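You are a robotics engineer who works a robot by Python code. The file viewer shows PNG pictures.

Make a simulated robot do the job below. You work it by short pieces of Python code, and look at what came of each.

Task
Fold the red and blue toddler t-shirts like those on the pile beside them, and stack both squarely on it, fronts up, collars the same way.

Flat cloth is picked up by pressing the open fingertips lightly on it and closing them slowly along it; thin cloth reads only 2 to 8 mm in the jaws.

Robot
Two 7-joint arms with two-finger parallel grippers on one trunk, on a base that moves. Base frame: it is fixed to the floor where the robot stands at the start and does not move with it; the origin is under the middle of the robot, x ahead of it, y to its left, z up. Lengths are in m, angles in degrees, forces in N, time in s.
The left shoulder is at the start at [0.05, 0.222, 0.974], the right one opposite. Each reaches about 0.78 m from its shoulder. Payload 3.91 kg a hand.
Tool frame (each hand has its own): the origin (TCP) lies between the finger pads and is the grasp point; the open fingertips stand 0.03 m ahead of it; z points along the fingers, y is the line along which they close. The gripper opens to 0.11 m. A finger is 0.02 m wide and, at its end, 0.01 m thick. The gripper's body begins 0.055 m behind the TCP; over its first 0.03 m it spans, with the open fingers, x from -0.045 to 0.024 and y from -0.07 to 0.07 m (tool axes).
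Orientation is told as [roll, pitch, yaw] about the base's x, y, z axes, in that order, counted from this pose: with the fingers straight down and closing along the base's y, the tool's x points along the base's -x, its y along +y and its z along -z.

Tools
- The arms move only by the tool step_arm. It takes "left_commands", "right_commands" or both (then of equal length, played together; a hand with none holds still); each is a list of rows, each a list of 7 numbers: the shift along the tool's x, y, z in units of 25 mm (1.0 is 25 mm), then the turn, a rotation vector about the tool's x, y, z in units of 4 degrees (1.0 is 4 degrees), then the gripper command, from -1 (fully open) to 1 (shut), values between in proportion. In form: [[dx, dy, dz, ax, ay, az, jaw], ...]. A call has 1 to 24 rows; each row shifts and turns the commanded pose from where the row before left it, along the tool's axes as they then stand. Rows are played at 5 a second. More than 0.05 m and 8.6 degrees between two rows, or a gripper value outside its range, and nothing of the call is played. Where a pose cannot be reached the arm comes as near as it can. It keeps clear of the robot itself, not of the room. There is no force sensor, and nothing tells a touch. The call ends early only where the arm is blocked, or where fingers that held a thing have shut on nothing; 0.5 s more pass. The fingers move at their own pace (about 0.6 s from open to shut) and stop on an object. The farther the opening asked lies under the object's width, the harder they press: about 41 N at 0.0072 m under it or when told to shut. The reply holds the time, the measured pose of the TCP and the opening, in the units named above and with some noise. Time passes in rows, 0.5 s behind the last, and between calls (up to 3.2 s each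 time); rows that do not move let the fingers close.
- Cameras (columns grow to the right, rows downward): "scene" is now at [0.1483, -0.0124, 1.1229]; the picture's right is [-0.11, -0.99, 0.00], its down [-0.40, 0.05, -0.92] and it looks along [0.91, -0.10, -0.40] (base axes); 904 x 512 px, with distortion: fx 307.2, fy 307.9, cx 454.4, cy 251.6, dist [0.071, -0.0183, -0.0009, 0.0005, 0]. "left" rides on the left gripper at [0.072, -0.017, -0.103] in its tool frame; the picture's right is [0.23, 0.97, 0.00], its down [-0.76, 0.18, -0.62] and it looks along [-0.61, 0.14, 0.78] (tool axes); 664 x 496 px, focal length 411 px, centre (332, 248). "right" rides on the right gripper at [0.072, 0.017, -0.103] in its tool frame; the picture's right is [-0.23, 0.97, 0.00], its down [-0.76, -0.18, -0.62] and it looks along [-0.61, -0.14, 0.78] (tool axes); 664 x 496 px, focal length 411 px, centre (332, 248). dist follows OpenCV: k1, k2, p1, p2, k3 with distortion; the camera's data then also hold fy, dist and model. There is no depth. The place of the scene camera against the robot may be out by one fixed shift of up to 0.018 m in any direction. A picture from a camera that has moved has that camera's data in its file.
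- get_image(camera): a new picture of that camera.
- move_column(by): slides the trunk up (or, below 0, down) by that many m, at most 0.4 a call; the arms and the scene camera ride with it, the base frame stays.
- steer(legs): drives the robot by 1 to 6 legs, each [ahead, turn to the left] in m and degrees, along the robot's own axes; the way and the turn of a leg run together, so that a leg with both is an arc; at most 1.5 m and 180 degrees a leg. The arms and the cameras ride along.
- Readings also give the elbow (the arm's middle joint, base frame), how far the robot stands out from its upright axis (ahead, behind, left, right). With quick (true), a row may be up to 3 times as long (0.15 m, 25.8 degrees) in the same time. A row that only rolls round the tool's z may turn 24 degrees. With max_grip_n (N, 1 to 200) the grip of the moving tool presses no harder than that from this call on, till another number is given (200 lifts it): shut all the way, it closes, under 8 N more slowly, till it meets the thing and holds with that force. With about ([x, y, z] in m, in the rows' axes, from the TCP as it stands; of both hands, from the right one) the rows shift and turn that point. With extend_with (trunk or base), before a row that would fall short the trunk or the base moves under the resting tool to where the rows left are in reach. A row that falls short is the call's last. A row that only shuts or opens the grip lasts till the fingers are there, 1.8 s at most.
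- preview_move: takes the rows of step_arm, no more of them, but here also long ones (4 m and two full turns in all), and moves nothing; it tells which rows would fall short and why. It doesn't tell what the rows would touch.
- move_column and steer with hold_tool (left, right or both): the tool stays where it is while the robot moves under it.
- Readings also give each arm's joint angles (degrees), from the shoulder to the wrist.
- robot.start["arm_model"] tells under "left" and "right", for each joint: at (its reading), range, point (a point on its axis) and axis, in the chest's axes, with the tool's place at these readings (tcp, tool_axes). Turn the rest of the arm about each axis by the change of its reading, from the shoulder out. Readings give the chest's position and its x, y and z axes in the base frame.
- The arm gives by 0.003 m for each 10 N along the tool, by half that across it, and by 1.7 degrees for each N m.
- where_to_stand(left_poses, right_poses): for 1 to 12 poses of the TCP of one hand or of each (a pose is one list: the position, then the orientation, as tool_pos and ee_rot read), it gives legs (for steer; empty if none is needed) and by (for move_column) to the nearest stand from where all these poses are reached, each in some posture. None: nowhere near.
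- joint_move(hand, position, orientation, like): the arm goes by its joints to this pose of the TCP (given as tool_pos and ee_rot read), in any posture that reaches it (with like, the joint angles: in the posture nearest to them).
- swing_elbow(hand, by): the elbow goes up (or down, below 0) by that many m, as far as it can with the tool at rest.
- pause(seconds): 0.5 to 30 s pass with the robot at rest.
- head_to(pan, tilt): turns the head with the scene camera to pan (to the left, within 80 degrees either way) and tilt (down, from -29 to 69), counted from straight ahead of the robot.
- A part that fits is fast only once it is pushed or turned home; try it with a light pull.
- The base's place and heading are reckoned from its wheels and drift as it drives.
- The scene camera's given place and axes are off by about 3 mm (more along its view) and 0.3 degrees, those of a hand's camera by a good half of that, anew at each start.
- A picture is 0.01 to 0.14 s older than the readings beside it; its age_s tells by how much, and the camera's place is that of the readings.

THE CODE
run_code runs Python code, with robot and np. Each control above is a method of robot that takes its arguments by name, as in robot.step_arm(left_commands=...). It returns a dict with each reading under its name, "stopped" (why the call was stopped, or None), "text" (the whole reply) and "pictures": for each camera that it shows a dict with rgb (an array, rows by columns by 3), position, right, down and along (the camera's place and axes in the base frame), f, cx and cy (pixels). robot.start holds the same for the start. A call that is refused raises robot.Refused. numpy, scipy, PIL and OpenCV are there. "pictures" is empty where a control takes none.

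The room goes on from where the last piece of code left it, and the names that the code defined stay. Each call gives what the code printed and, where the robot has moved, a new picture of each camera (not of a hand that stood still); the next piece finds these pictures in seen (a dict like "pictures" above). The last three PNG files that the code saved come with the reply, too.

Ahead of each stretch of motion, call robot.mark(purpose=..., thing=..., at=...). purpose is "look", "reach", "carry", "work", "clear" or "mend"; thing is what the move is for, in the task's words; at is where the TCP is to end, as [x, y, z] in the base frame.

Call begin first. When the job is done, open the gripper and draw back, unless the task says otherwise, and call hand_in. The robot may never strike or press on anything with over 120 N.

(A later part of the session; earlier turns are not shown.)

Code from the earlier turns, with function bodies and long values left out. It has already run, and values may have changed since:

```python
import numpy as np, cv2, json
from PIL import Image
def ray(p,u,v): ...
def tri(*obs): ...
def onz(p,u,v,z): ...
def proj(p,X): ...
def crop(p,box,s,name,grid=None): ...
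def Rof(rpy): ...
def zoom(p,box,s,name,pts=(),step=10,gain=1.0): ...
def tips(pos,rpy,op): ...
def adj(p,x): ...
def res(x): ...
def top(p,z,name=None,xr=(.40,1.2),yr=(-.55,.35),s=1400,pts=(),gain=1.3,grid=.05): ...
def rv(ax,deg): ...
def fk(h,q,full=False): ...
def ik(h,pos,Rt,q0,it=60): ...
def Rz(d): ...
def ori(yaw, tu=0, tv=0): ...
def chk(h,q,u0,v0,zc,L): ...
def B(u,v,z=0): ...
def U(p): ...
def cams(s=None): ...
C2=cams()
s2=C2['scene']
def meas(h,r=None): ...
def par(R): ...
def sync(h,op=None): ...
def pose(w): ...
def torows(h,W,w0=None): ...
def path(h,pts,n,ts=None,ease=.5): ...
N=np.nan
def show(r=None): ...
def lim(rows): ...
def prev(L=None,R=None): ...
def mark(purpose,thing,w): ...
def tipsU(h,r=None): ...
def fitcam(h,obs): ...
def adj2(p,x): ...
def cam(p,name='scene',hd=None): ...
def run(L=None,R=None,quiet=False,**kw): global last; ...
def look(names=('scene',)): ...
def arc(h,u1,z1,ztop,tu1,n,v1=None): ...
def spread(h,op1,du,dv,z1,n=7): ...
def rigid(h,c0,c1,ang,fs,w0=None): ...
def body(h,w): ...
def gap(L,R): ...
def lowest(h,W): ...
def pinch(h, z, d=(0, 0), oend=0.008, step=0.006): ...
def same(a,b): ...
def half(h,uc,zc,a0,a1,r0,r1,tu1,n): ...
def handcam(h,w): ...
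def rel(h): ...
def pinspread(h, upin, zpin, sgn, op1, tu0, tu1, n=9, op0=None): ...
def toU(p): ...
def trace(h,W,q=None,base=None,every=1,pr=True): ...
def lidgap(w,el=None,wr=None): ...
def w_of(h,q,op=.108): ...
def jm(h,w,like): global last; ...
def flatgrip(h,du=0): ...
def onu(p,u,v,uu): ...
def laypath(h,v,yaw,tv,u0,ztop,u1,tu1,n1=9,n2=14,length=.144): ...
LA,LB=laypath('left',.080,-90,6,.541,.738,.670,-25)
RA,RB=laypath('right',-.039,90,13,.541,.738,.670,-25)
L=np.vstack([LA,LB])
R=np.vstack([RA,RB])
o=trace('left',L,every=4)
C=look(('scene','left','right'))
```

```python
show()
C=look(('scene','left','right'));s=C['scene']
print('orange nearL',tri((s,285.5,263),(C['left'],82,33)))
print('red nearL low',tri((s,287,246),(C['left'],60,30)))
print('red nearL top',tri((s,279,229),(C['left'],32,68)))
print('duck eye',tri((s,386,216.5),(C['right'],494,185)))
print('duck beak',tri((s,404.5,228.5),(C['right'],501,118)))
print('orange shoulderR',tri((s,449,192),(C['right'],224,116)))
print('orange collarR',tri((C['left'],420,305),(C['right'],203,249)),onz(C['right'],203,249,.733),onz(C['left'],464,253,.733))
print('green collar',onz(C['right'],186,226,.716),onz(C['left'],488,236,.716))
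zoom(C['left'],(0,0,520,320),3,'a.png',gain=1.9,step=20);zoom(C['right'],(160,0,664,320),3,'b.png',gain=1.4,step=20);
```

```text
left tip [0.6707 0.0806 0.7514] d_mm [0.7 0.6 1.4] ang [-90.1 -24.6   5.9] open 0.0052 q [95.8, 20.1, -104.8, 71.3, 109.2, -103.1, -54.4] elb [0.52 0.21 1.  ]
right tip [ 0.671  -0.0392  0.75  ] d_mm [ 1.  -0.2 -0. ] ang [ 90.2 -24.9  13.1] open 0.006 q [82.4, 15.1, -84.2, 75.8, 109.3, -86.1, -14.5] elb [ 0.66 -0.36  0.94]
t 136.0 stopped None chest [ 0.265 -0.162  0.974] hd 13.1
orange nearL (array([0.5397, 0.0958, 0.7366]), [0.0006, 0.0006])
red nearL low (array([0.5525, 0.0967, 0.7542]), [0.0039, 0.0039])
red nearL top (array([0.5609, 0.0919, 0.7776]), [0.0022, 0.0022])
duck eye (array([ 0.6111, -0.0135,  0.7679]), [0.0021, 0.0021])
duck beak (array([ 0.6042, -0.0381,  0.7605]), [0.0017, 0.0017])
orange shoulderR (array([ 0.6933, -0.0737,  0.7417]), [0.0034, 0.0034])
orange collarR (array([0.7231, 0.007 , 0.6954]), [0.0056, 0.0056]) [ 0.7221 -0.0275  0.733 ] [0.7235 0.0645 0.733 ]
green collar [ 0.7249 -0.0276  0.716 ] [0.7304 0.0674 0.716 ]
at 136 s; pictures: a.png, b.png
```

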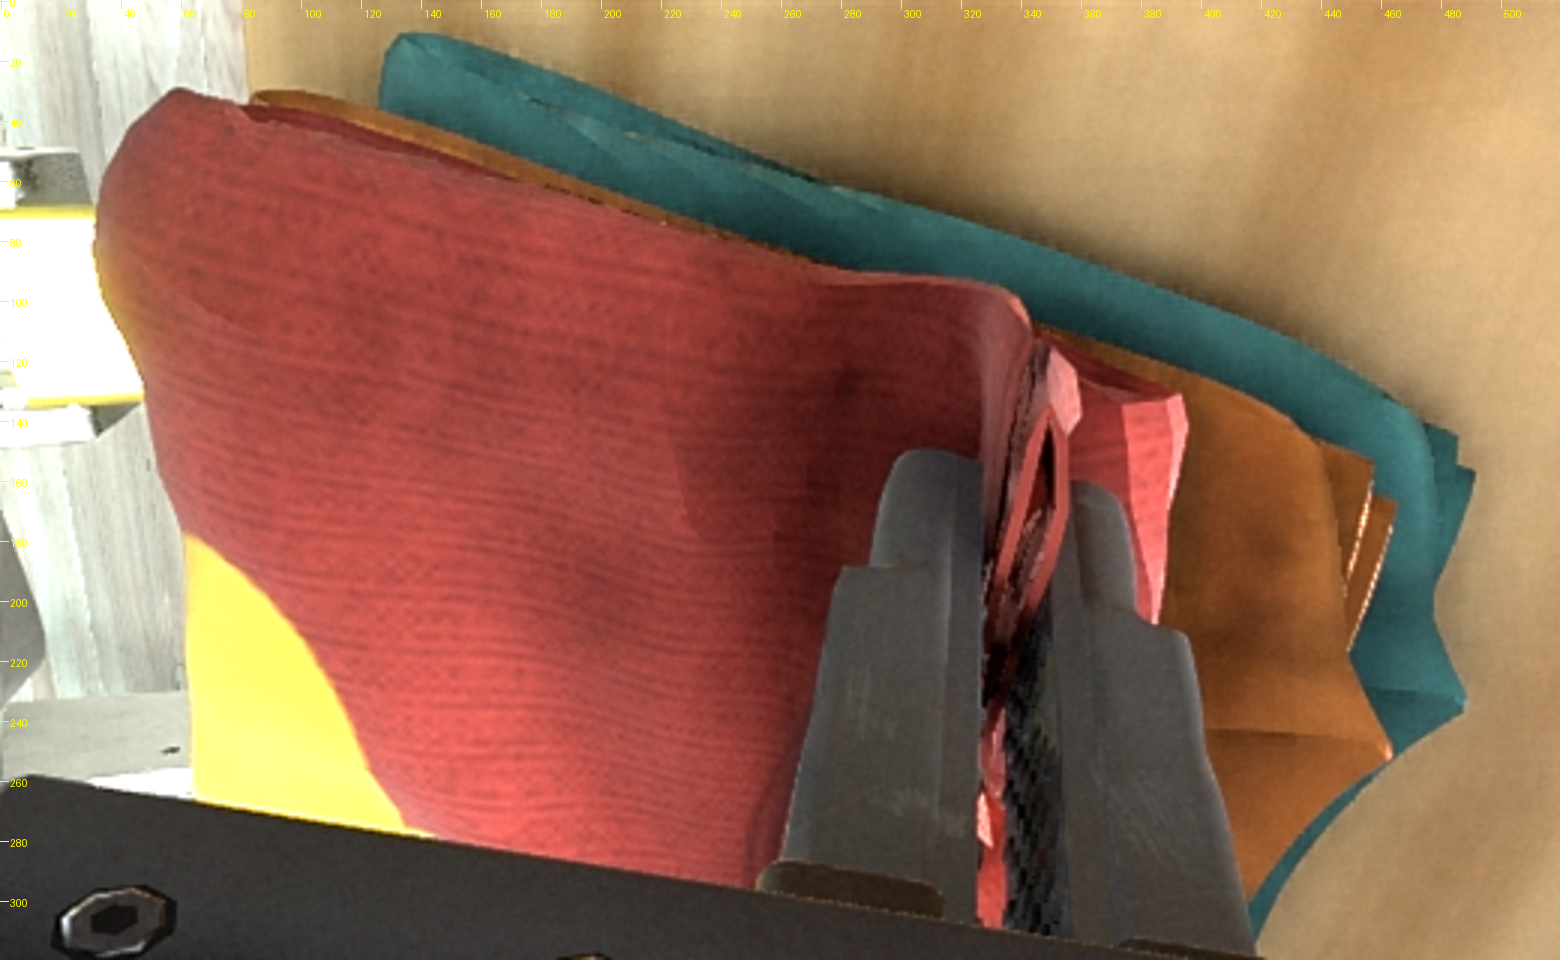

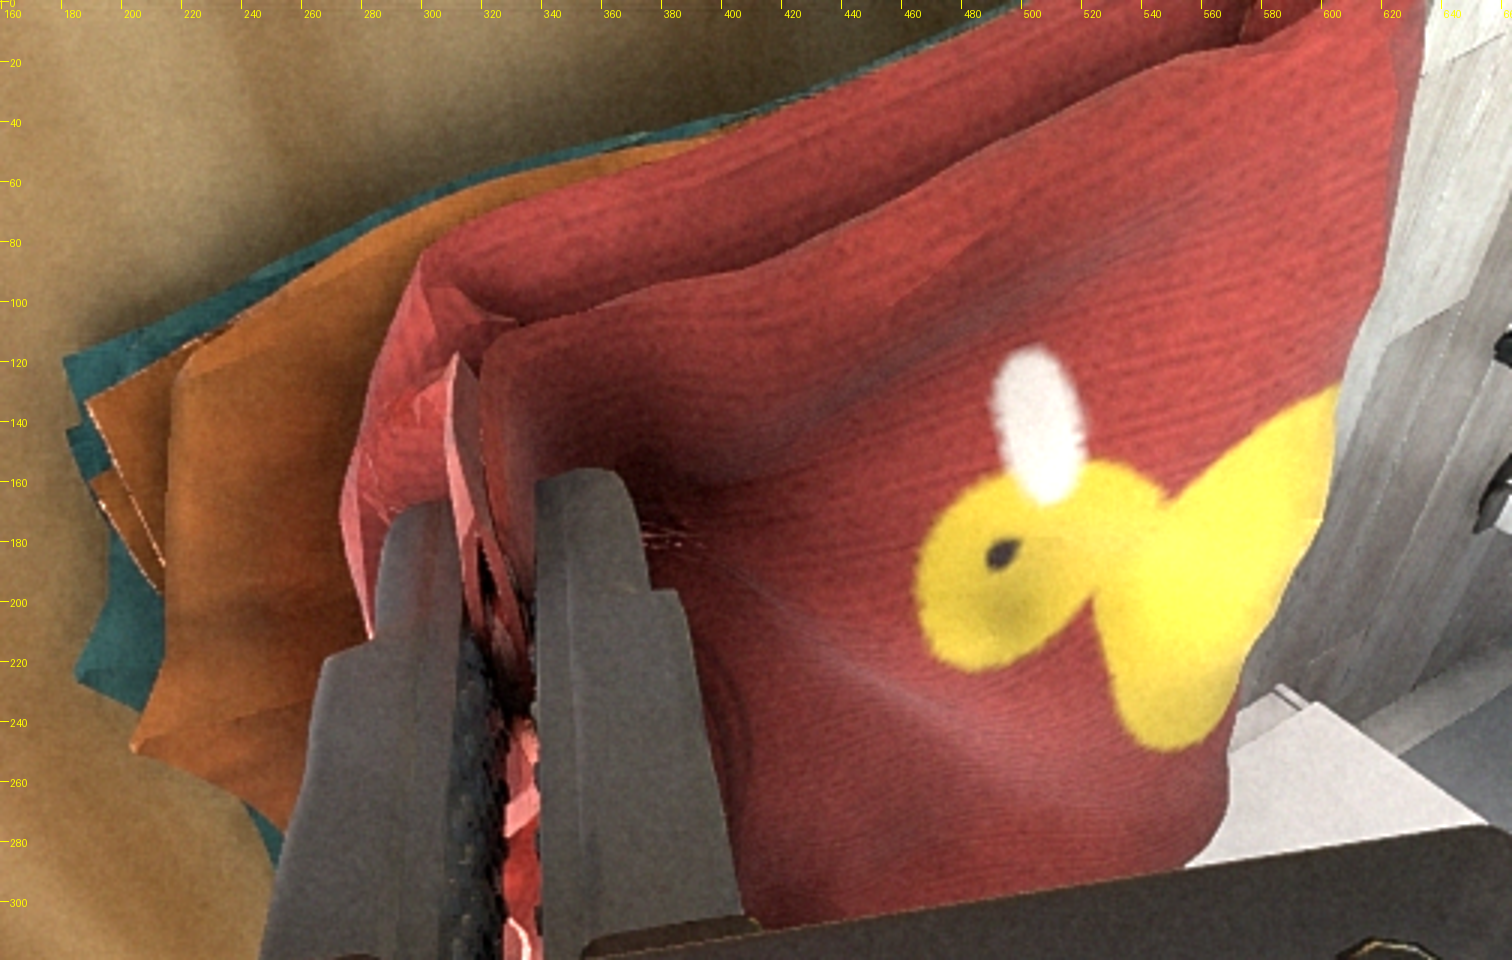

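```python
def out(h):
    return path(h,[[.674,N,.755,N,-24,N,.016],[.681,N,.760,N,-21,N,.028],[.697,N,.778,N,-14,N,.030],[.700,N,.812,N,-4,N,.028],[.655,N,.825,N,2,N,.012]],14,ts=[.12,.24,.48,.74,1],ease=.15)
L=out('left');R=out('right')
o=trace('left',L,pr=False);print([lidgap(w,x[3],x[4]) for w,x in zip(L,o)],gap(L,R).min())
mark('clear','folded red t-shirt on the pile',L[-1])
run(L,R)
C=look(('scene','left','right'));zoom(C['scene'],(230,100,490,330),5,'a.png',gain=1.4,step=20);
```

```text
[0.033, 0.032, 0.032, 0.033, 0.033, 0.034, 0.036, 0.043, 0.052, 0.059, 0.06, 0.066, 0.077, 0.09] 0.036
left tip [0.6554 0.0802 0.8254] d_mm [0.4 0.2 0.4] ang [-90.    2.2   6. ] open 0.0124 q [108.8, 36.5, -100.2, 104.6, 99.6, -91.0, -36.5] elb [0.46 0.28 1.05]
right tip [ 0.6557 -0.0389  0.8249] d_mm [ 0.7  0.1 -0.1] ang [90.   2.2 12.8] open 0.012 q [97.7, 18.2, -86.4, 100.9, 94.8, -81.9, 6.1] elb [ 0.66 -0.38  1.01]
t 139.6 stopped None chest [ 0.265 -0.162  0.974] hd 13.1
at 140 s; pictures: scene, right, left, a.png
```

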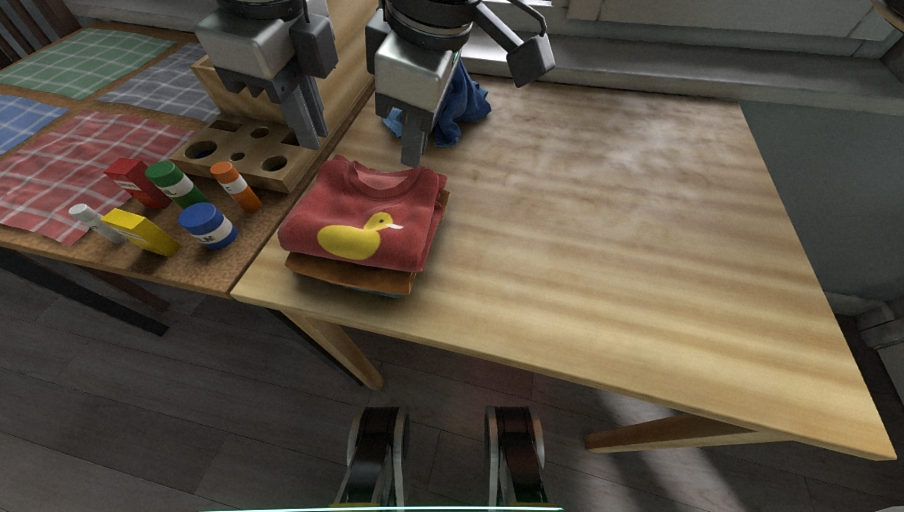

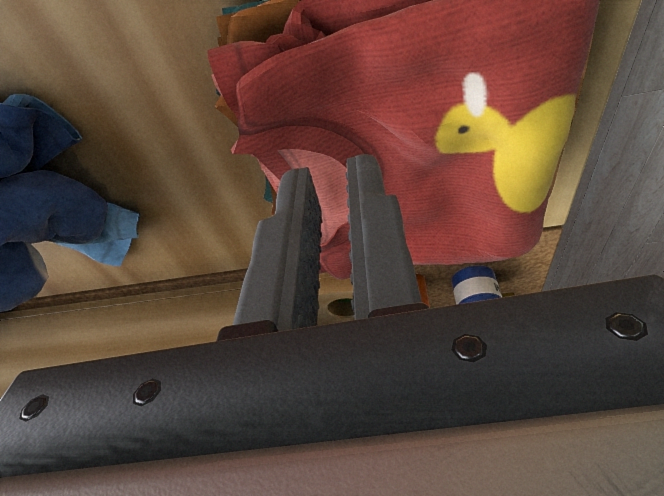

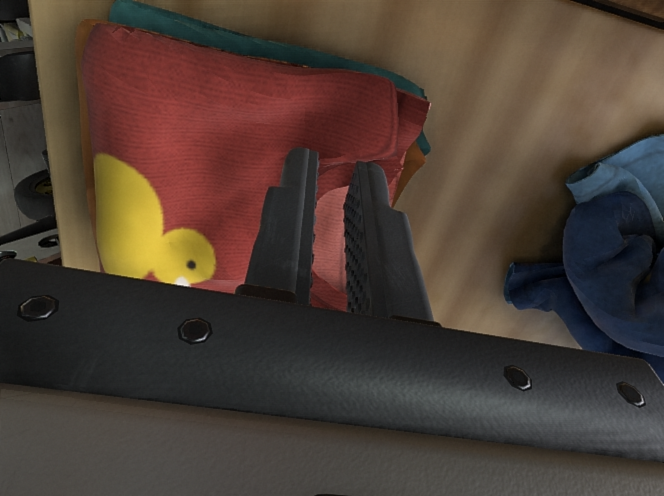

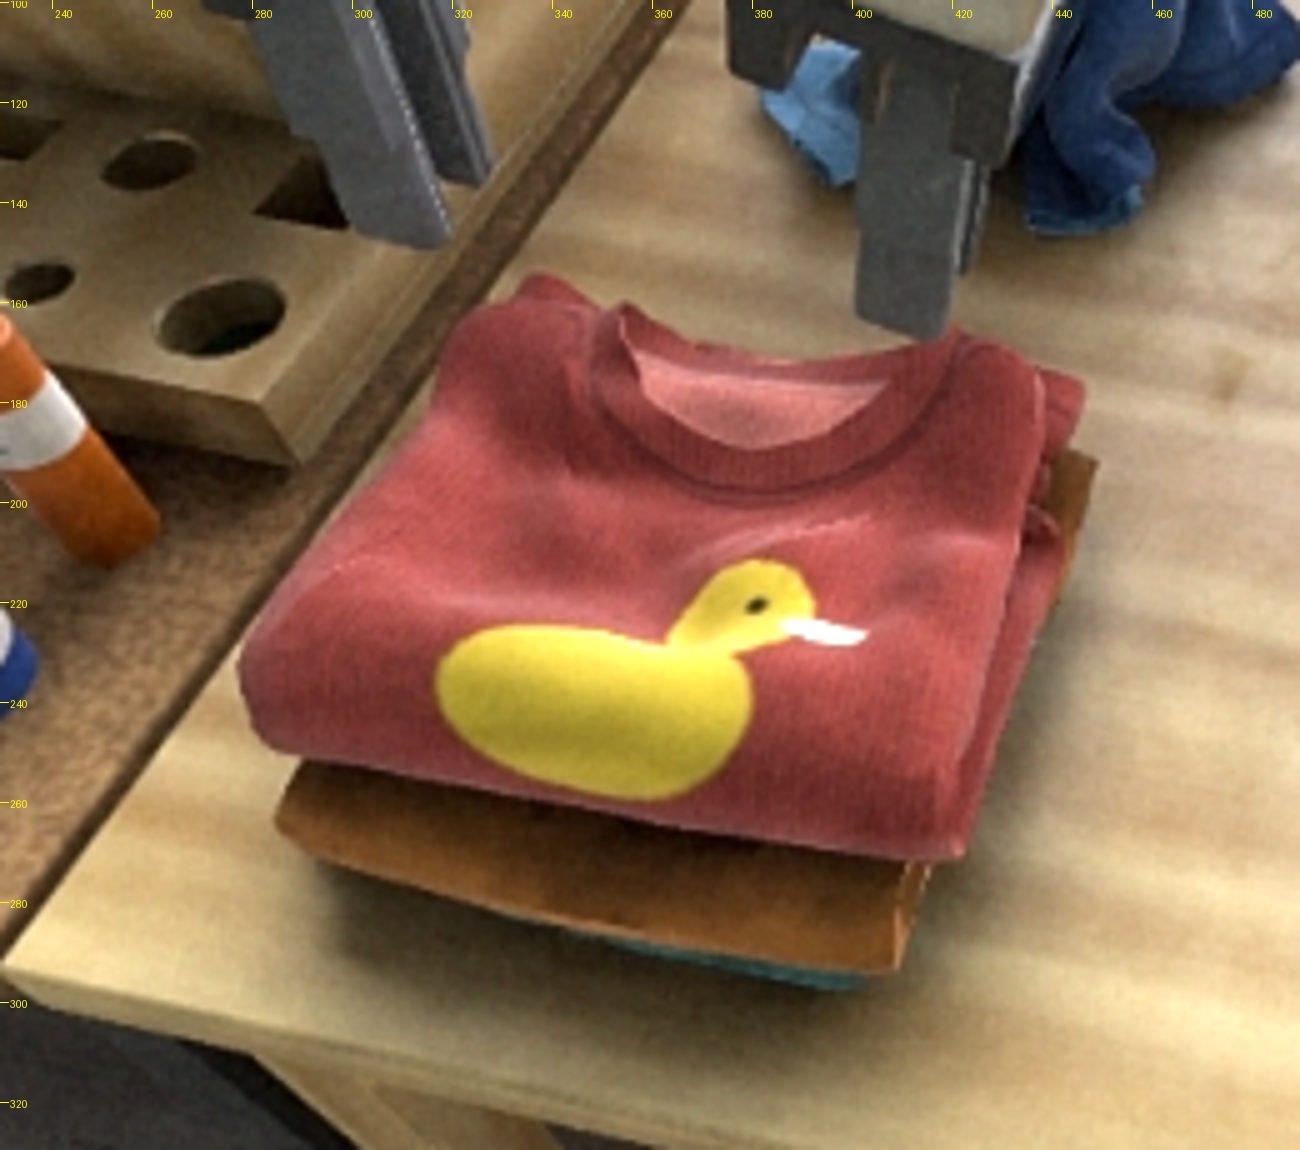

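```python
mark('work','red t-shirt: smooth it on the pile',[.626,.078,.744,-90,0,6,0])
def dn(h,v):return path(h,[[.630,v,.79,N,0,N,.03],[.628,v,.746,N,0,N,.03]],7,ts=[.5,1],ease=.7)
run(dn('left',.078),dn('right',-.041))
def sp(h):
    W=spread(h,.108,-.003,0,.745,n=8);e=W[-1].copy();e[2]=.740;return np.vstack([W,e,e])
run(sp('left'),sp('right'))
L=path('left',[[.622,.076,.79,N,0,N,N],[.60,.07,.86,N,0,N,N]],6,ts=[.5,1]);R=path('right',[[.625,-.045,.79,N,0,N,N],[.66,-.13,.86,N,0,N,N]],6,ts=[.5,1])
mark('clear','red t-shirt on the pile',L[-1])
run(L,R)
C=look(('scene','left','right'));zoom(C['scene'],(230,100,490,330),5,'a.png',gain=1.4,step=20);
```

```text
left tip [0.6286 0.078  0.7469] d_mm [ 0.6 -0.   0.9] ang [-90.   -0.    5.8] open 0.0292 q [101.5, 38.2, -105.5, 110.9, 92.5, -84.0, -31.6] elb [0.46 0.28 1.02]
right tip [ 0.6284 -0.0406  0.7465] d_mm [0.4 0.4 0.5] ang [90.1 -0.  12.9] open 0.0292 q [89.3, 18.5, -91.9, 106.1, 86.5, -75.5, 10.8] elb [ 0.66 -0.38  0.97]
t 141.3 stopped None chest [ 0.265 -0.162  0.975] hd 13.1
left tip [0.6256 0.0785 0.7415] d_mm [0.6 0.5 1.5] ang [-90.    0.2   5.9] open 0.1078 q [101.9, 38.4, -107.1, 111.8, 91.9, -82.5, -31.0] elb [0.46 0.29 1.02]
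right tip [ 0.6257 -0.041   0.7411] d_mm [0.7 0.  1.1] ang [90.   0.2 13. ] open 0.108 q [88.7, 18.6, -92.4, 106.7, 85.2, -75.0, 11.6] elb [ 0.66 -0.38  0.97]
t 154.6 stopped None chest [ 0.265 -0.162  0.976] hd 13.1
left tip [0.5998 0.0703 0.8605] d_mm [-0.2  0.3  0.5] ang [-90.    0.2   5.8] open 0.108 q [114.0, 40.2, -97.0, 114.2, 107.1, -95.5, -30.2] elb [0.44 0.29 1.07]
right tip [ 0.66   -0.1294  0.8599] d_mm [ 0.   0.6 -0.1] ang [90.1  0.1 12.9] open 0.108 q [99.4, 35.0, -81.3, 110.9, 102.1, -87.4, 0.5] elb [ 0.64 -0.46  1.02]
t 157.0 stopped None chest [ 0.265 -0.162  0.974] hd 13.1
at 157 s; pictures: scene, right, left, a.png
```

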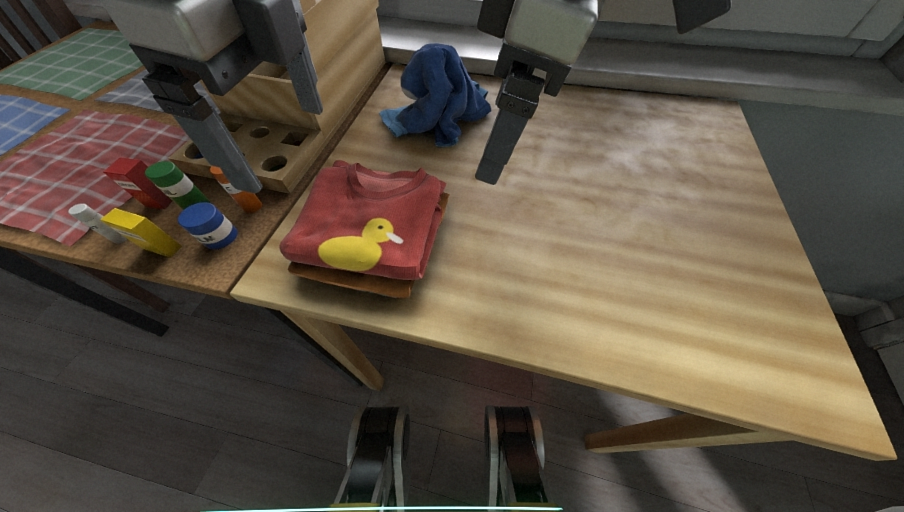

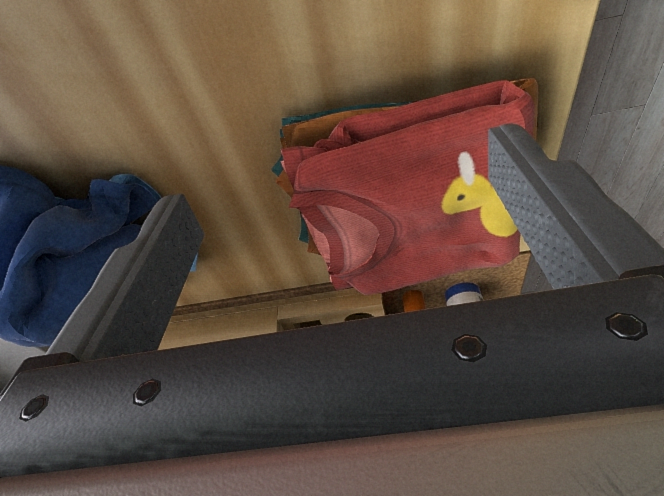

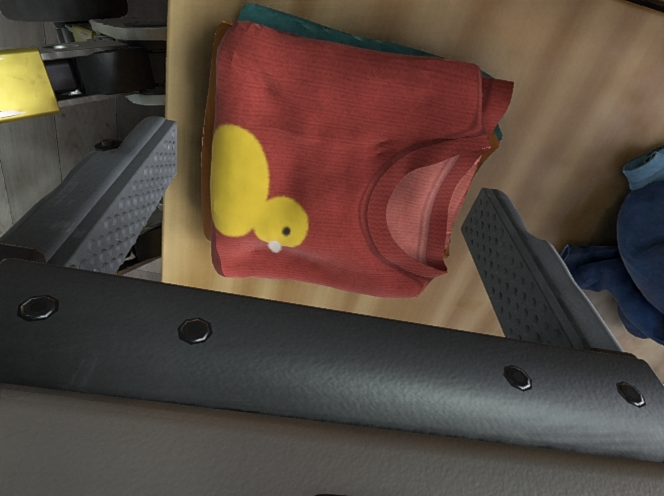

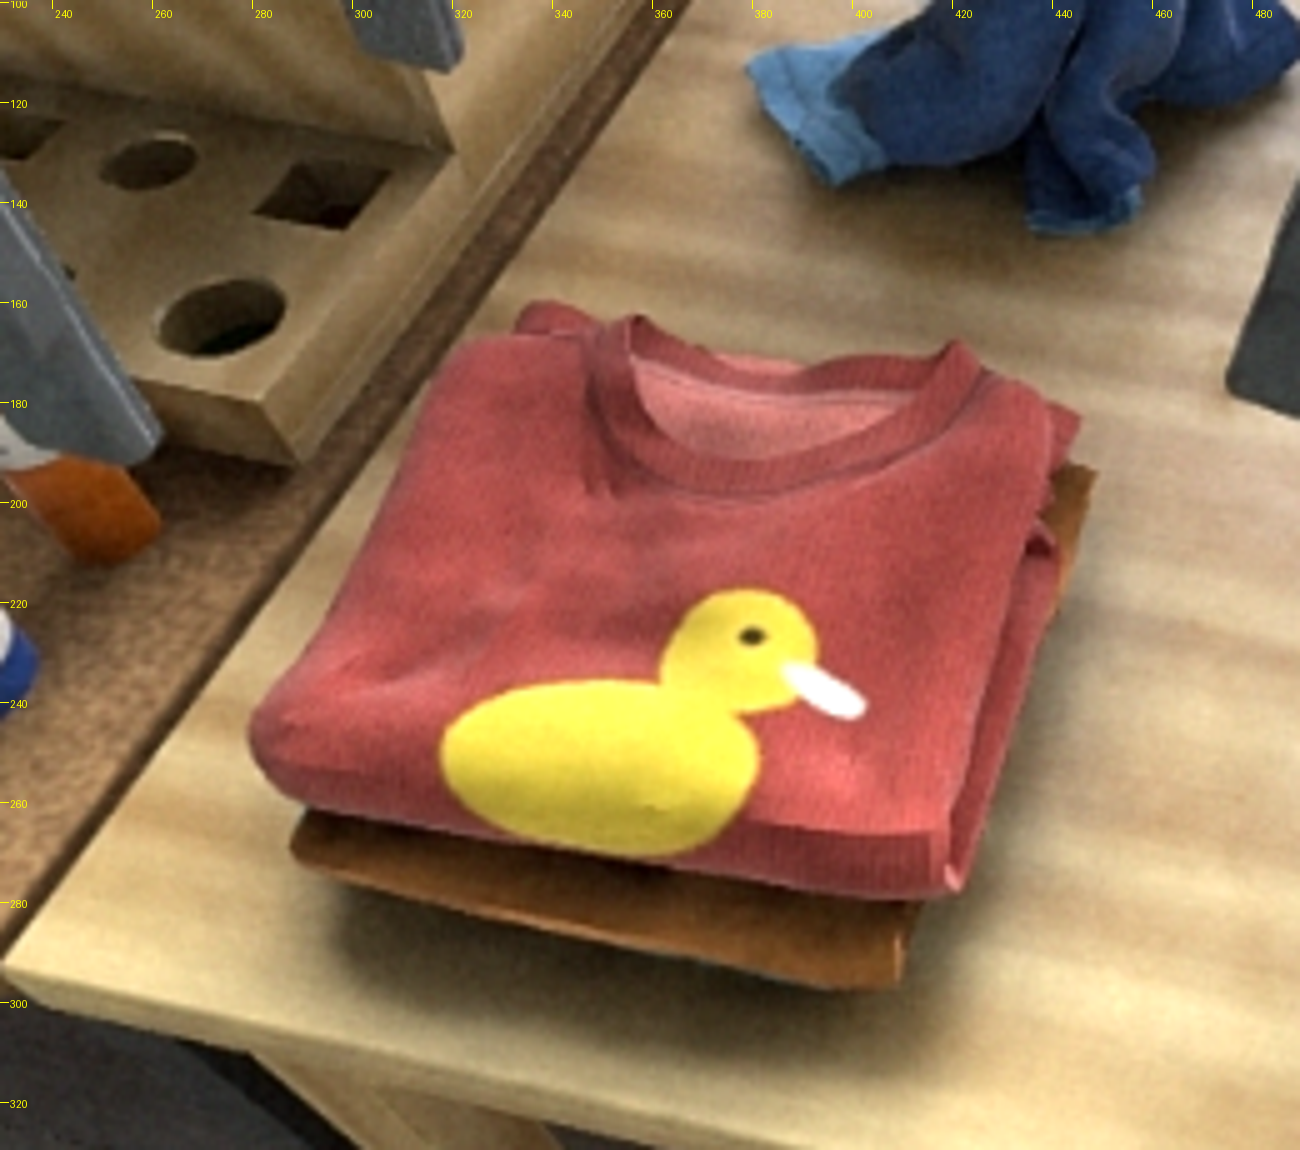

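```python
s=C['scene']
print('eye',tri((s,380,227),(C['left'],286,231),(C['right'],460,198)))
print('collarL',tri((s,357,162.5),(C['left'],492,135)),'collarR',tri((s,420.5,168),(C['left'],447,274),(C['right'],290,206)))
print('hemL',tri((s,335,160),(C['left'],513,82)),'nearL',tri((s,283,256),(C['left'],229,24)),'nearR',tri((s,420,279),(C['left'],218,272),(C['right'],528,95)))
CB=C
def sheet(ims,name,W=1800):
    h=max(i.height for i in ims);im=Image.new('RGB',(sum(i.width for i in ims),h));x=0
    for i in ims:im.paste(i,(x,0));x+=i.width
    if im.width>W:im=im.resize((W,int(h*W/im.width)),Image.LANCZOS)
    im.save(name)
sheet([zoom(s,(370,35,500,160),7,None,gain=2,step=20),zoom(s2,(210,45,355,170),7,None,gain=2,step=20)],'a.png',1900)
zoom(C2['left'],(330,155,530,345),6,'b.png',gain=2.3,step=20)
sheet([zoom(C['right'],(0,150,210,360),4.3,None,gain=2.6,step=20),zoom(C['left'],(540,135,664,355),4.3,None,gain=2.8,step=20)],'c.png')
```

```text
eye (array([ 0.5918, -0.0108,  0.7681]), [0.0031, 0.0019, 0.0023])
collarL (array([0.7063, 0.0722, 0.7529]), [0.0043, 0.0043]) collarR (array([ 0.7103, -0.026 ,  0.76  ]), [0.0028, 0.0008, 0.0029])
hemL (array([0.7033, 0.1037, 0.7545]), [0.0035, 0.0035]) nearL (array([0.5424, 0.0971, 0.746 ]), [0.0019, 0.0019]) nearR (array([ 0.5478, -0.0696,  0.7467]), [0.0024, 0.0019, 0.0018])
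at 157 s; pictures: a.png, b.png, c.png
```

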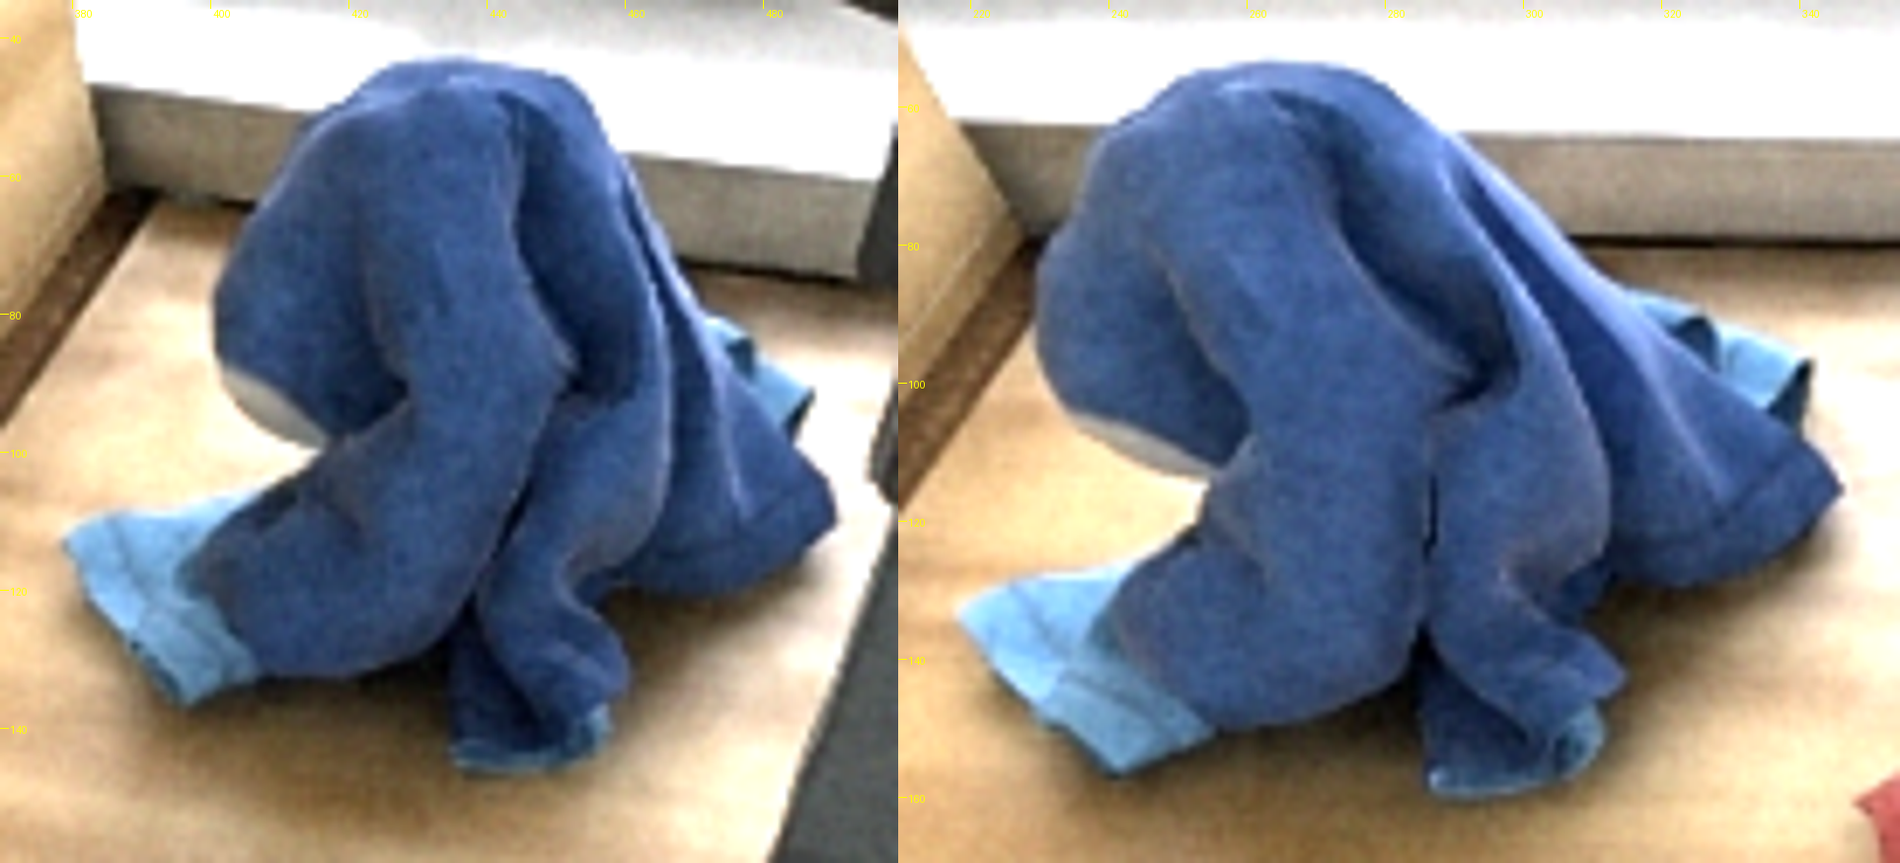

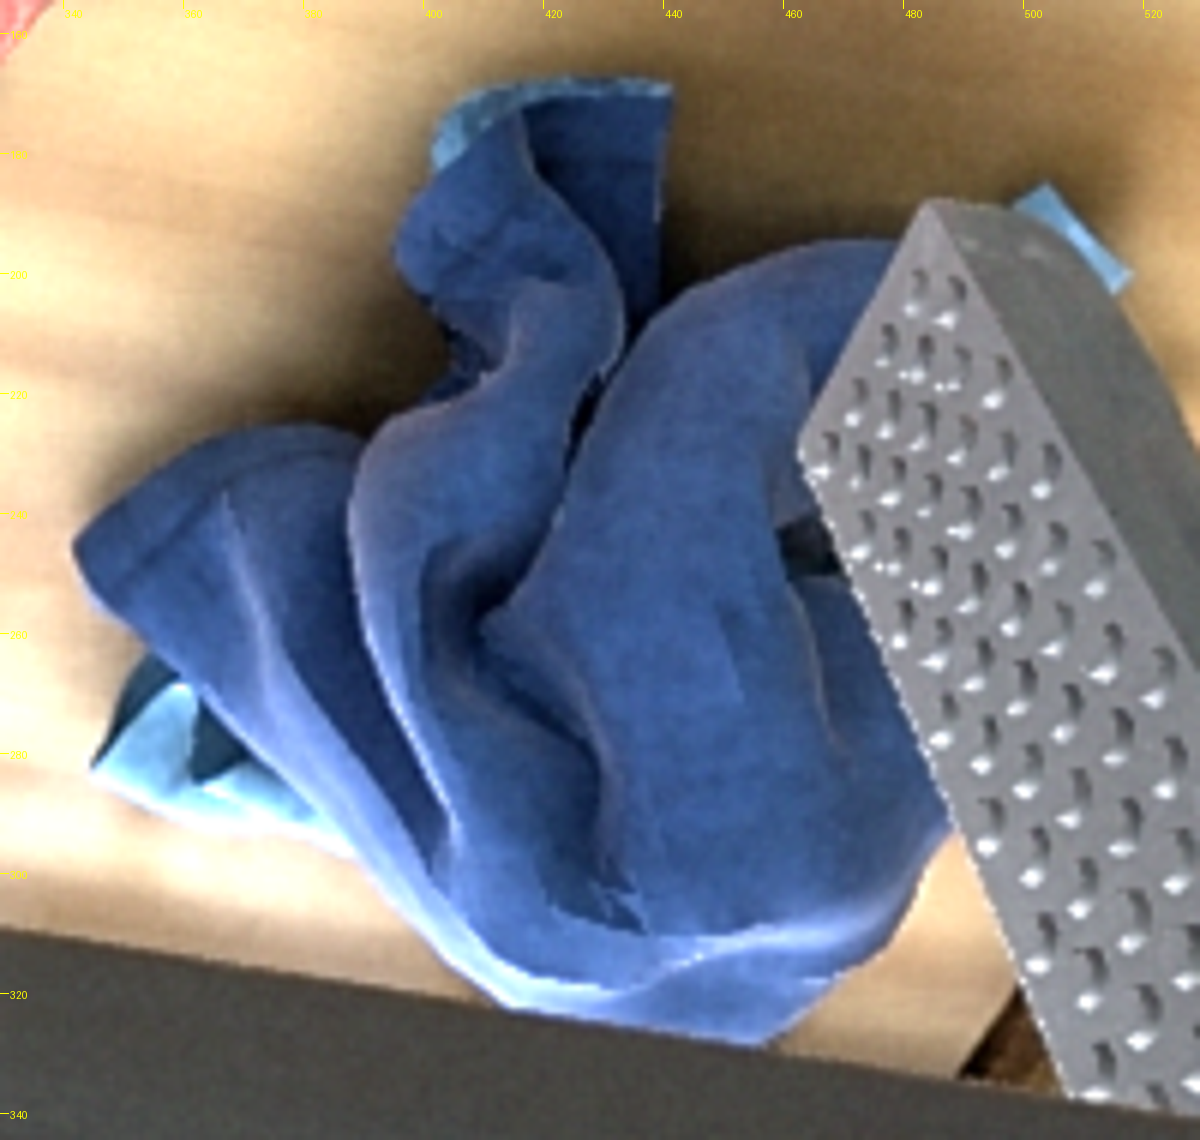

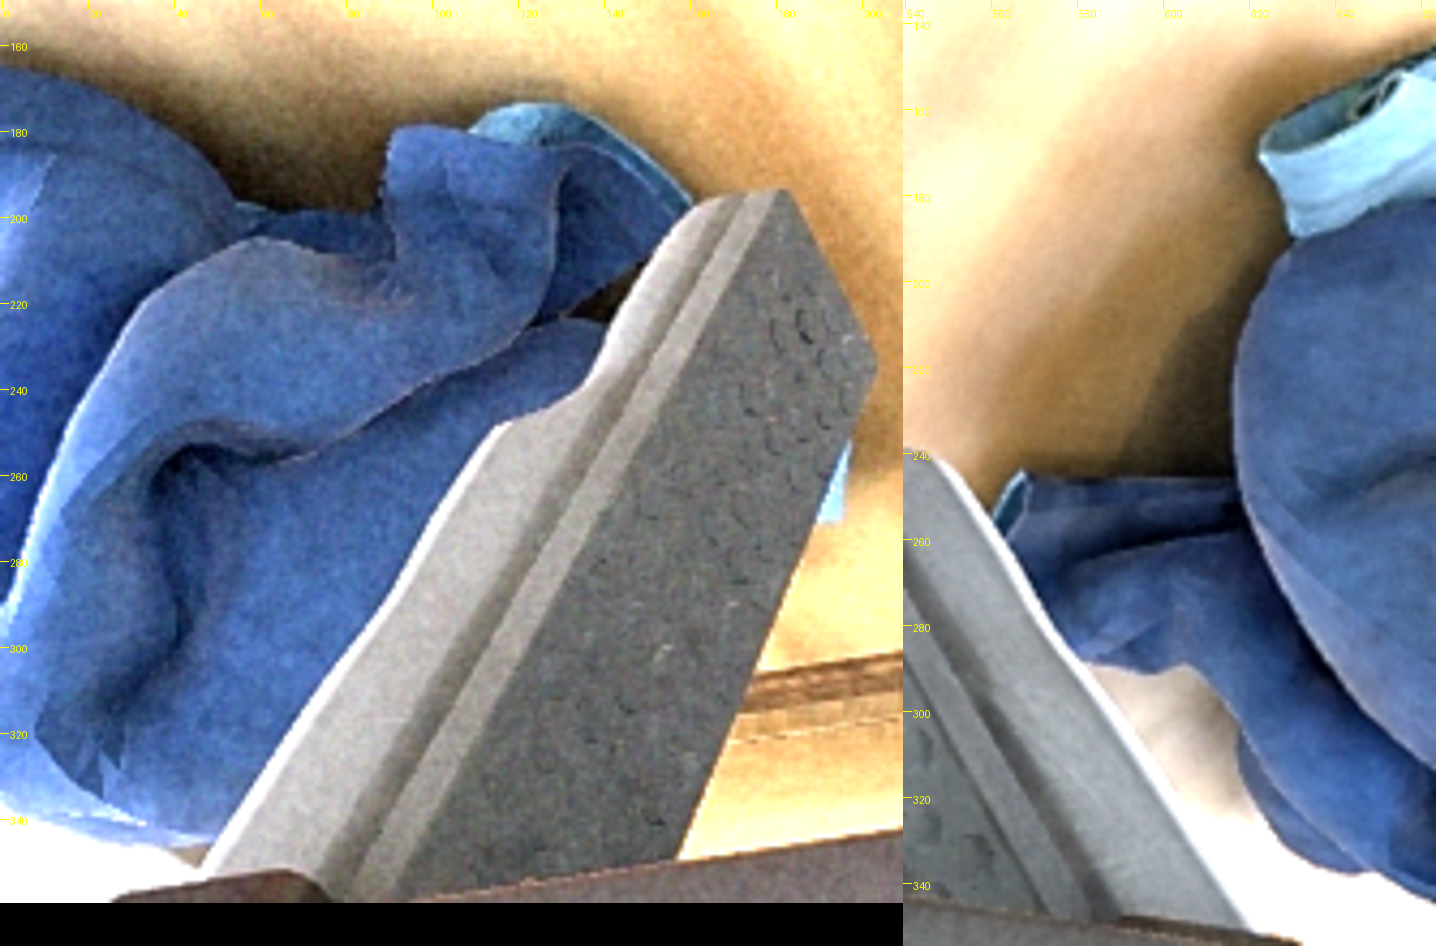

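```python
s=C['scene'];l2=cam(seen['left'],'left') if False else C2['left']
print('A',tri((s,435.5,144),(C['left'],567,244.5)),tri((s2,285.5,158),(l2,441,169)))
print('curl',tri((s2,313,143),(l2,395,196)),tri((s,460,133),(C['right'],90,180)))
print('lobe',tri((s2,345,115),(l2,342,245)))
print('pale',tri((s2,340.5,96.5),(l2,345,283)),tri((s2,325,90.5),(l2,363,285)))
print('sleeve',tri((s2,218.5,133),(l2,518,201)),tri((s2,241,156),(l2,504,185)))
print('top',tri((s2,263,57),(l2,435,308)))
top(l2,.708,'a.png',xr=(.78,1.09),yr=(-.14,.17),s=3000,grid=.02,gain=2);
```

```text
A (array([ 0.8318, -0.0108,  0.7074]), [0.0033, 0.0033]) (array([ 0.8261, -0.0125,  0.7128]), [0.0001, 0.0001])
curl (array([ 0.8674, -0.0481,  0.7113]), [0.001, 0.001]) (array([ 0.8724, -0.0485,  0.7084]), [0.0021, 0.0021])
lobe (array([ 0.9419, -0.091 ,  0.7158]), [0.0003, 0.0003])
pale (array([ 0.9985, -0.0741,  0.7181]), [0.0006, 0.0006]) (array([ 0.9752, -0.0581,  0.7422]), [0.0008, 0.0008])
sleeve (array([0.8194, 0.0547, 0.763 ]), [0.0031, 0.0031]) (array([0.8301, 0.0593, 0.7132]), [0.0004, 0.0004])
top (array([ 0.9185, -0.0066,  0.8218]), [0.0004, 0.0004])
at 157 s; pictures: a.png
```

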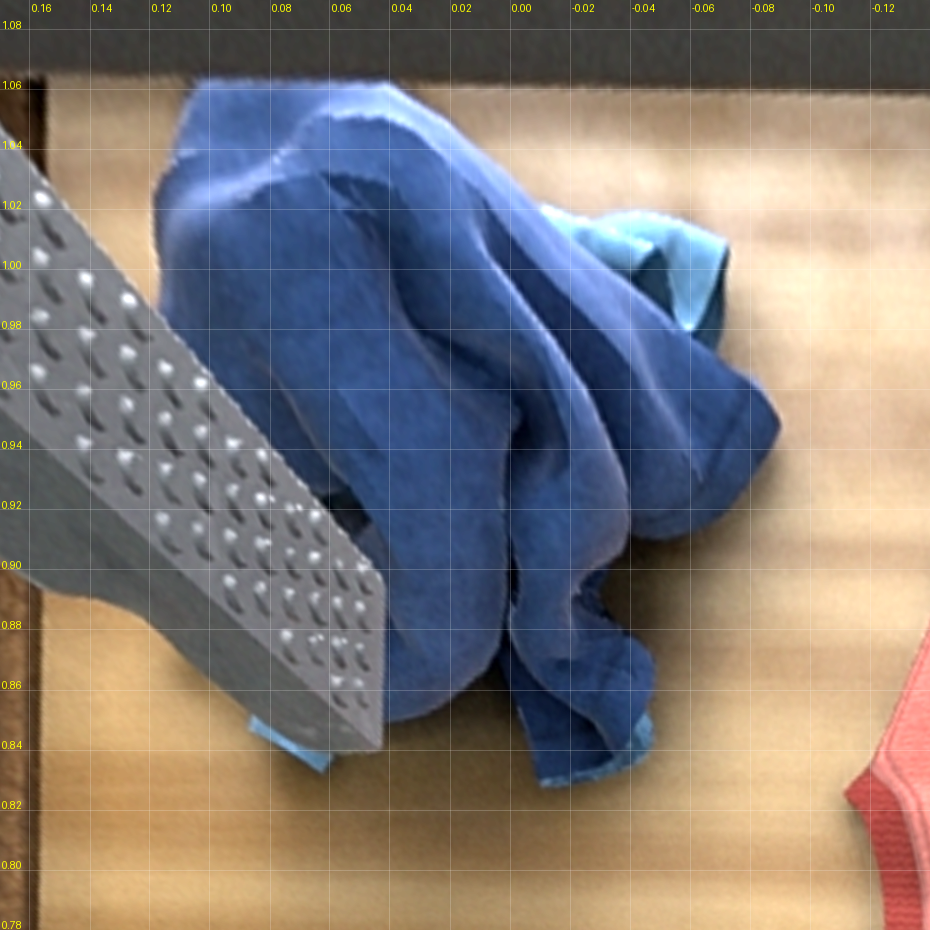

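```python
L=path('left',[[.70,.03,.865,-130,8,3,.07],[.80,-.008,.82,-172,18,0,.04],[.825,-.014,.775,-180,20,0,.036]],17,ts=[.42,.8,1],ease=.3)
R=path('right',[[.78,-.19,.85,90,8,15,.08],[.90,-.175,.80,90,15,20,.05]],17,ts=[.5,1],ease=.3)
o=trace('left',L,every=8);print(min(lidgap(w,x[3],x[4]) for w,x in zip(L,o)),gap(L,R).min(),lowest('left',L).min());prev(L,R)
pv=robot.preview_move(left_commands=torows('left',L),right_commands=torows('right',R))['text']
if 'every row is in reach' in pv and gap(L,R).min()>.02 and lim(torows('left',L))[1]<8.6:
    mark('reach','blue t-shirt: hem corners',[.843,-.016,.707,-180,20,0,0])
    run(L,R)
    C=look(('scene','left','right'))
    zoom(C['right'],(100,0,560,330),3.4,'a.png',gain=2,step=20);zoom(C['left'],(100,0,560,330),3.4,'b.png',gain=2,step=20)
```

```text
l [ 6.1000e-01  6.6000e-02  8.6100e-01 -9.3893e+01  6.9300e-01  5.7000e+00] [ 117.   38. -101.  112.  108.  -92.  -36.] e 0.000 0.0 elb [0.44 0.28 1.08]
l [ 7.32000e-01  1.70000e-02  8.59000e-01 -1.43429e+02  1.10600e+01
  1.93500e+00] [110.  24. -99.  90.  99. -85. -91.] e 0.000 0.0 elb [0.5  0.22 1.07]
l [ 8.25e-01 -1.40e-02  7.75e-01 -1.80e+02  2.00e+01  0.00e+00] [  94.   13.  -95.   73.   80.  -74. -131.] e 0.000 0.0 elb [0.54 0.18 0.99]
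0.041 0.079 0.841
{'left_commands': (np.float64(0.022), np.float64(8.9)), 'right_commands': (np.float64(0.017), np.float64(1.1))}
every row is in reach
at 157 s; pictures: scene
```

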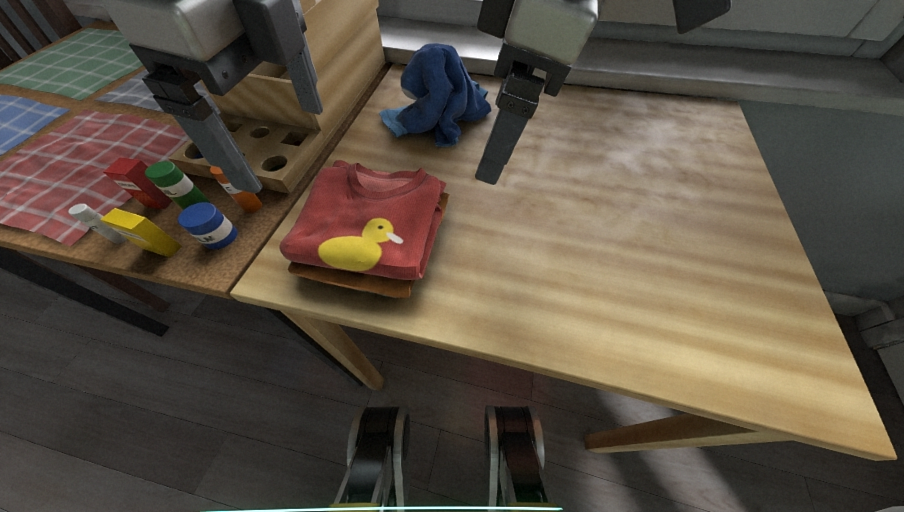

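```python
L=path('left',[[.70,.025,.865,-130,8,3,.07],[.80,-.010,.82,-172,18,0,.04],[.825,-.014,.775,-180,20,0,.036]],19,ts=[.42,.8,1],ease=.3)
R=path('right',[[.78,-.19,.85,90,8,15,.08],[.90,-.175,.80,90,15,20,.05]],19,ts=[.5,1],ease=.3)
print(lim(torows('left',L)))
mark('reach','blue t-shirt: hem corners',[.843,-.016,.707,-180,20,0,0])
run(L,R)
C=look(('scene','left','right'))
zoom(C['right'],(100,0,560,330),3.4,'a.png',gain=2,step=20);zoom(C['left'],(100,0,560,330),3.4,'b.png',gain=2,step=20)
```

```text
(np.float64(0.019), np.float64(7.9))
left tip [ 0.825  -0.0138  0.7757] d_mm [-0.   0.2  0.7] ang [-179.9   20.    -0.2] open 0.038 q [96.5, 13.5, -98.6, 73.7, 83.1, -71.4, -130.5] elb [0.54 0.18 1.  ]
right tip [ 0.8996 -0.1739  0.8009] d_mm [-0.4  1.1  0.9] ang [89.9 15.2 19.9] open 0.05 q [89.7, 34.5, -84.3, 72.2, 89.6, -70.3, -42.1] elb [ 0.65 -0.46  0.98]
t 161.9 stopped None chest [ 0.265 -0.162  0.975] hd 13.1
at 162 s; pictures: scene, right, left, a.png, b.png
```

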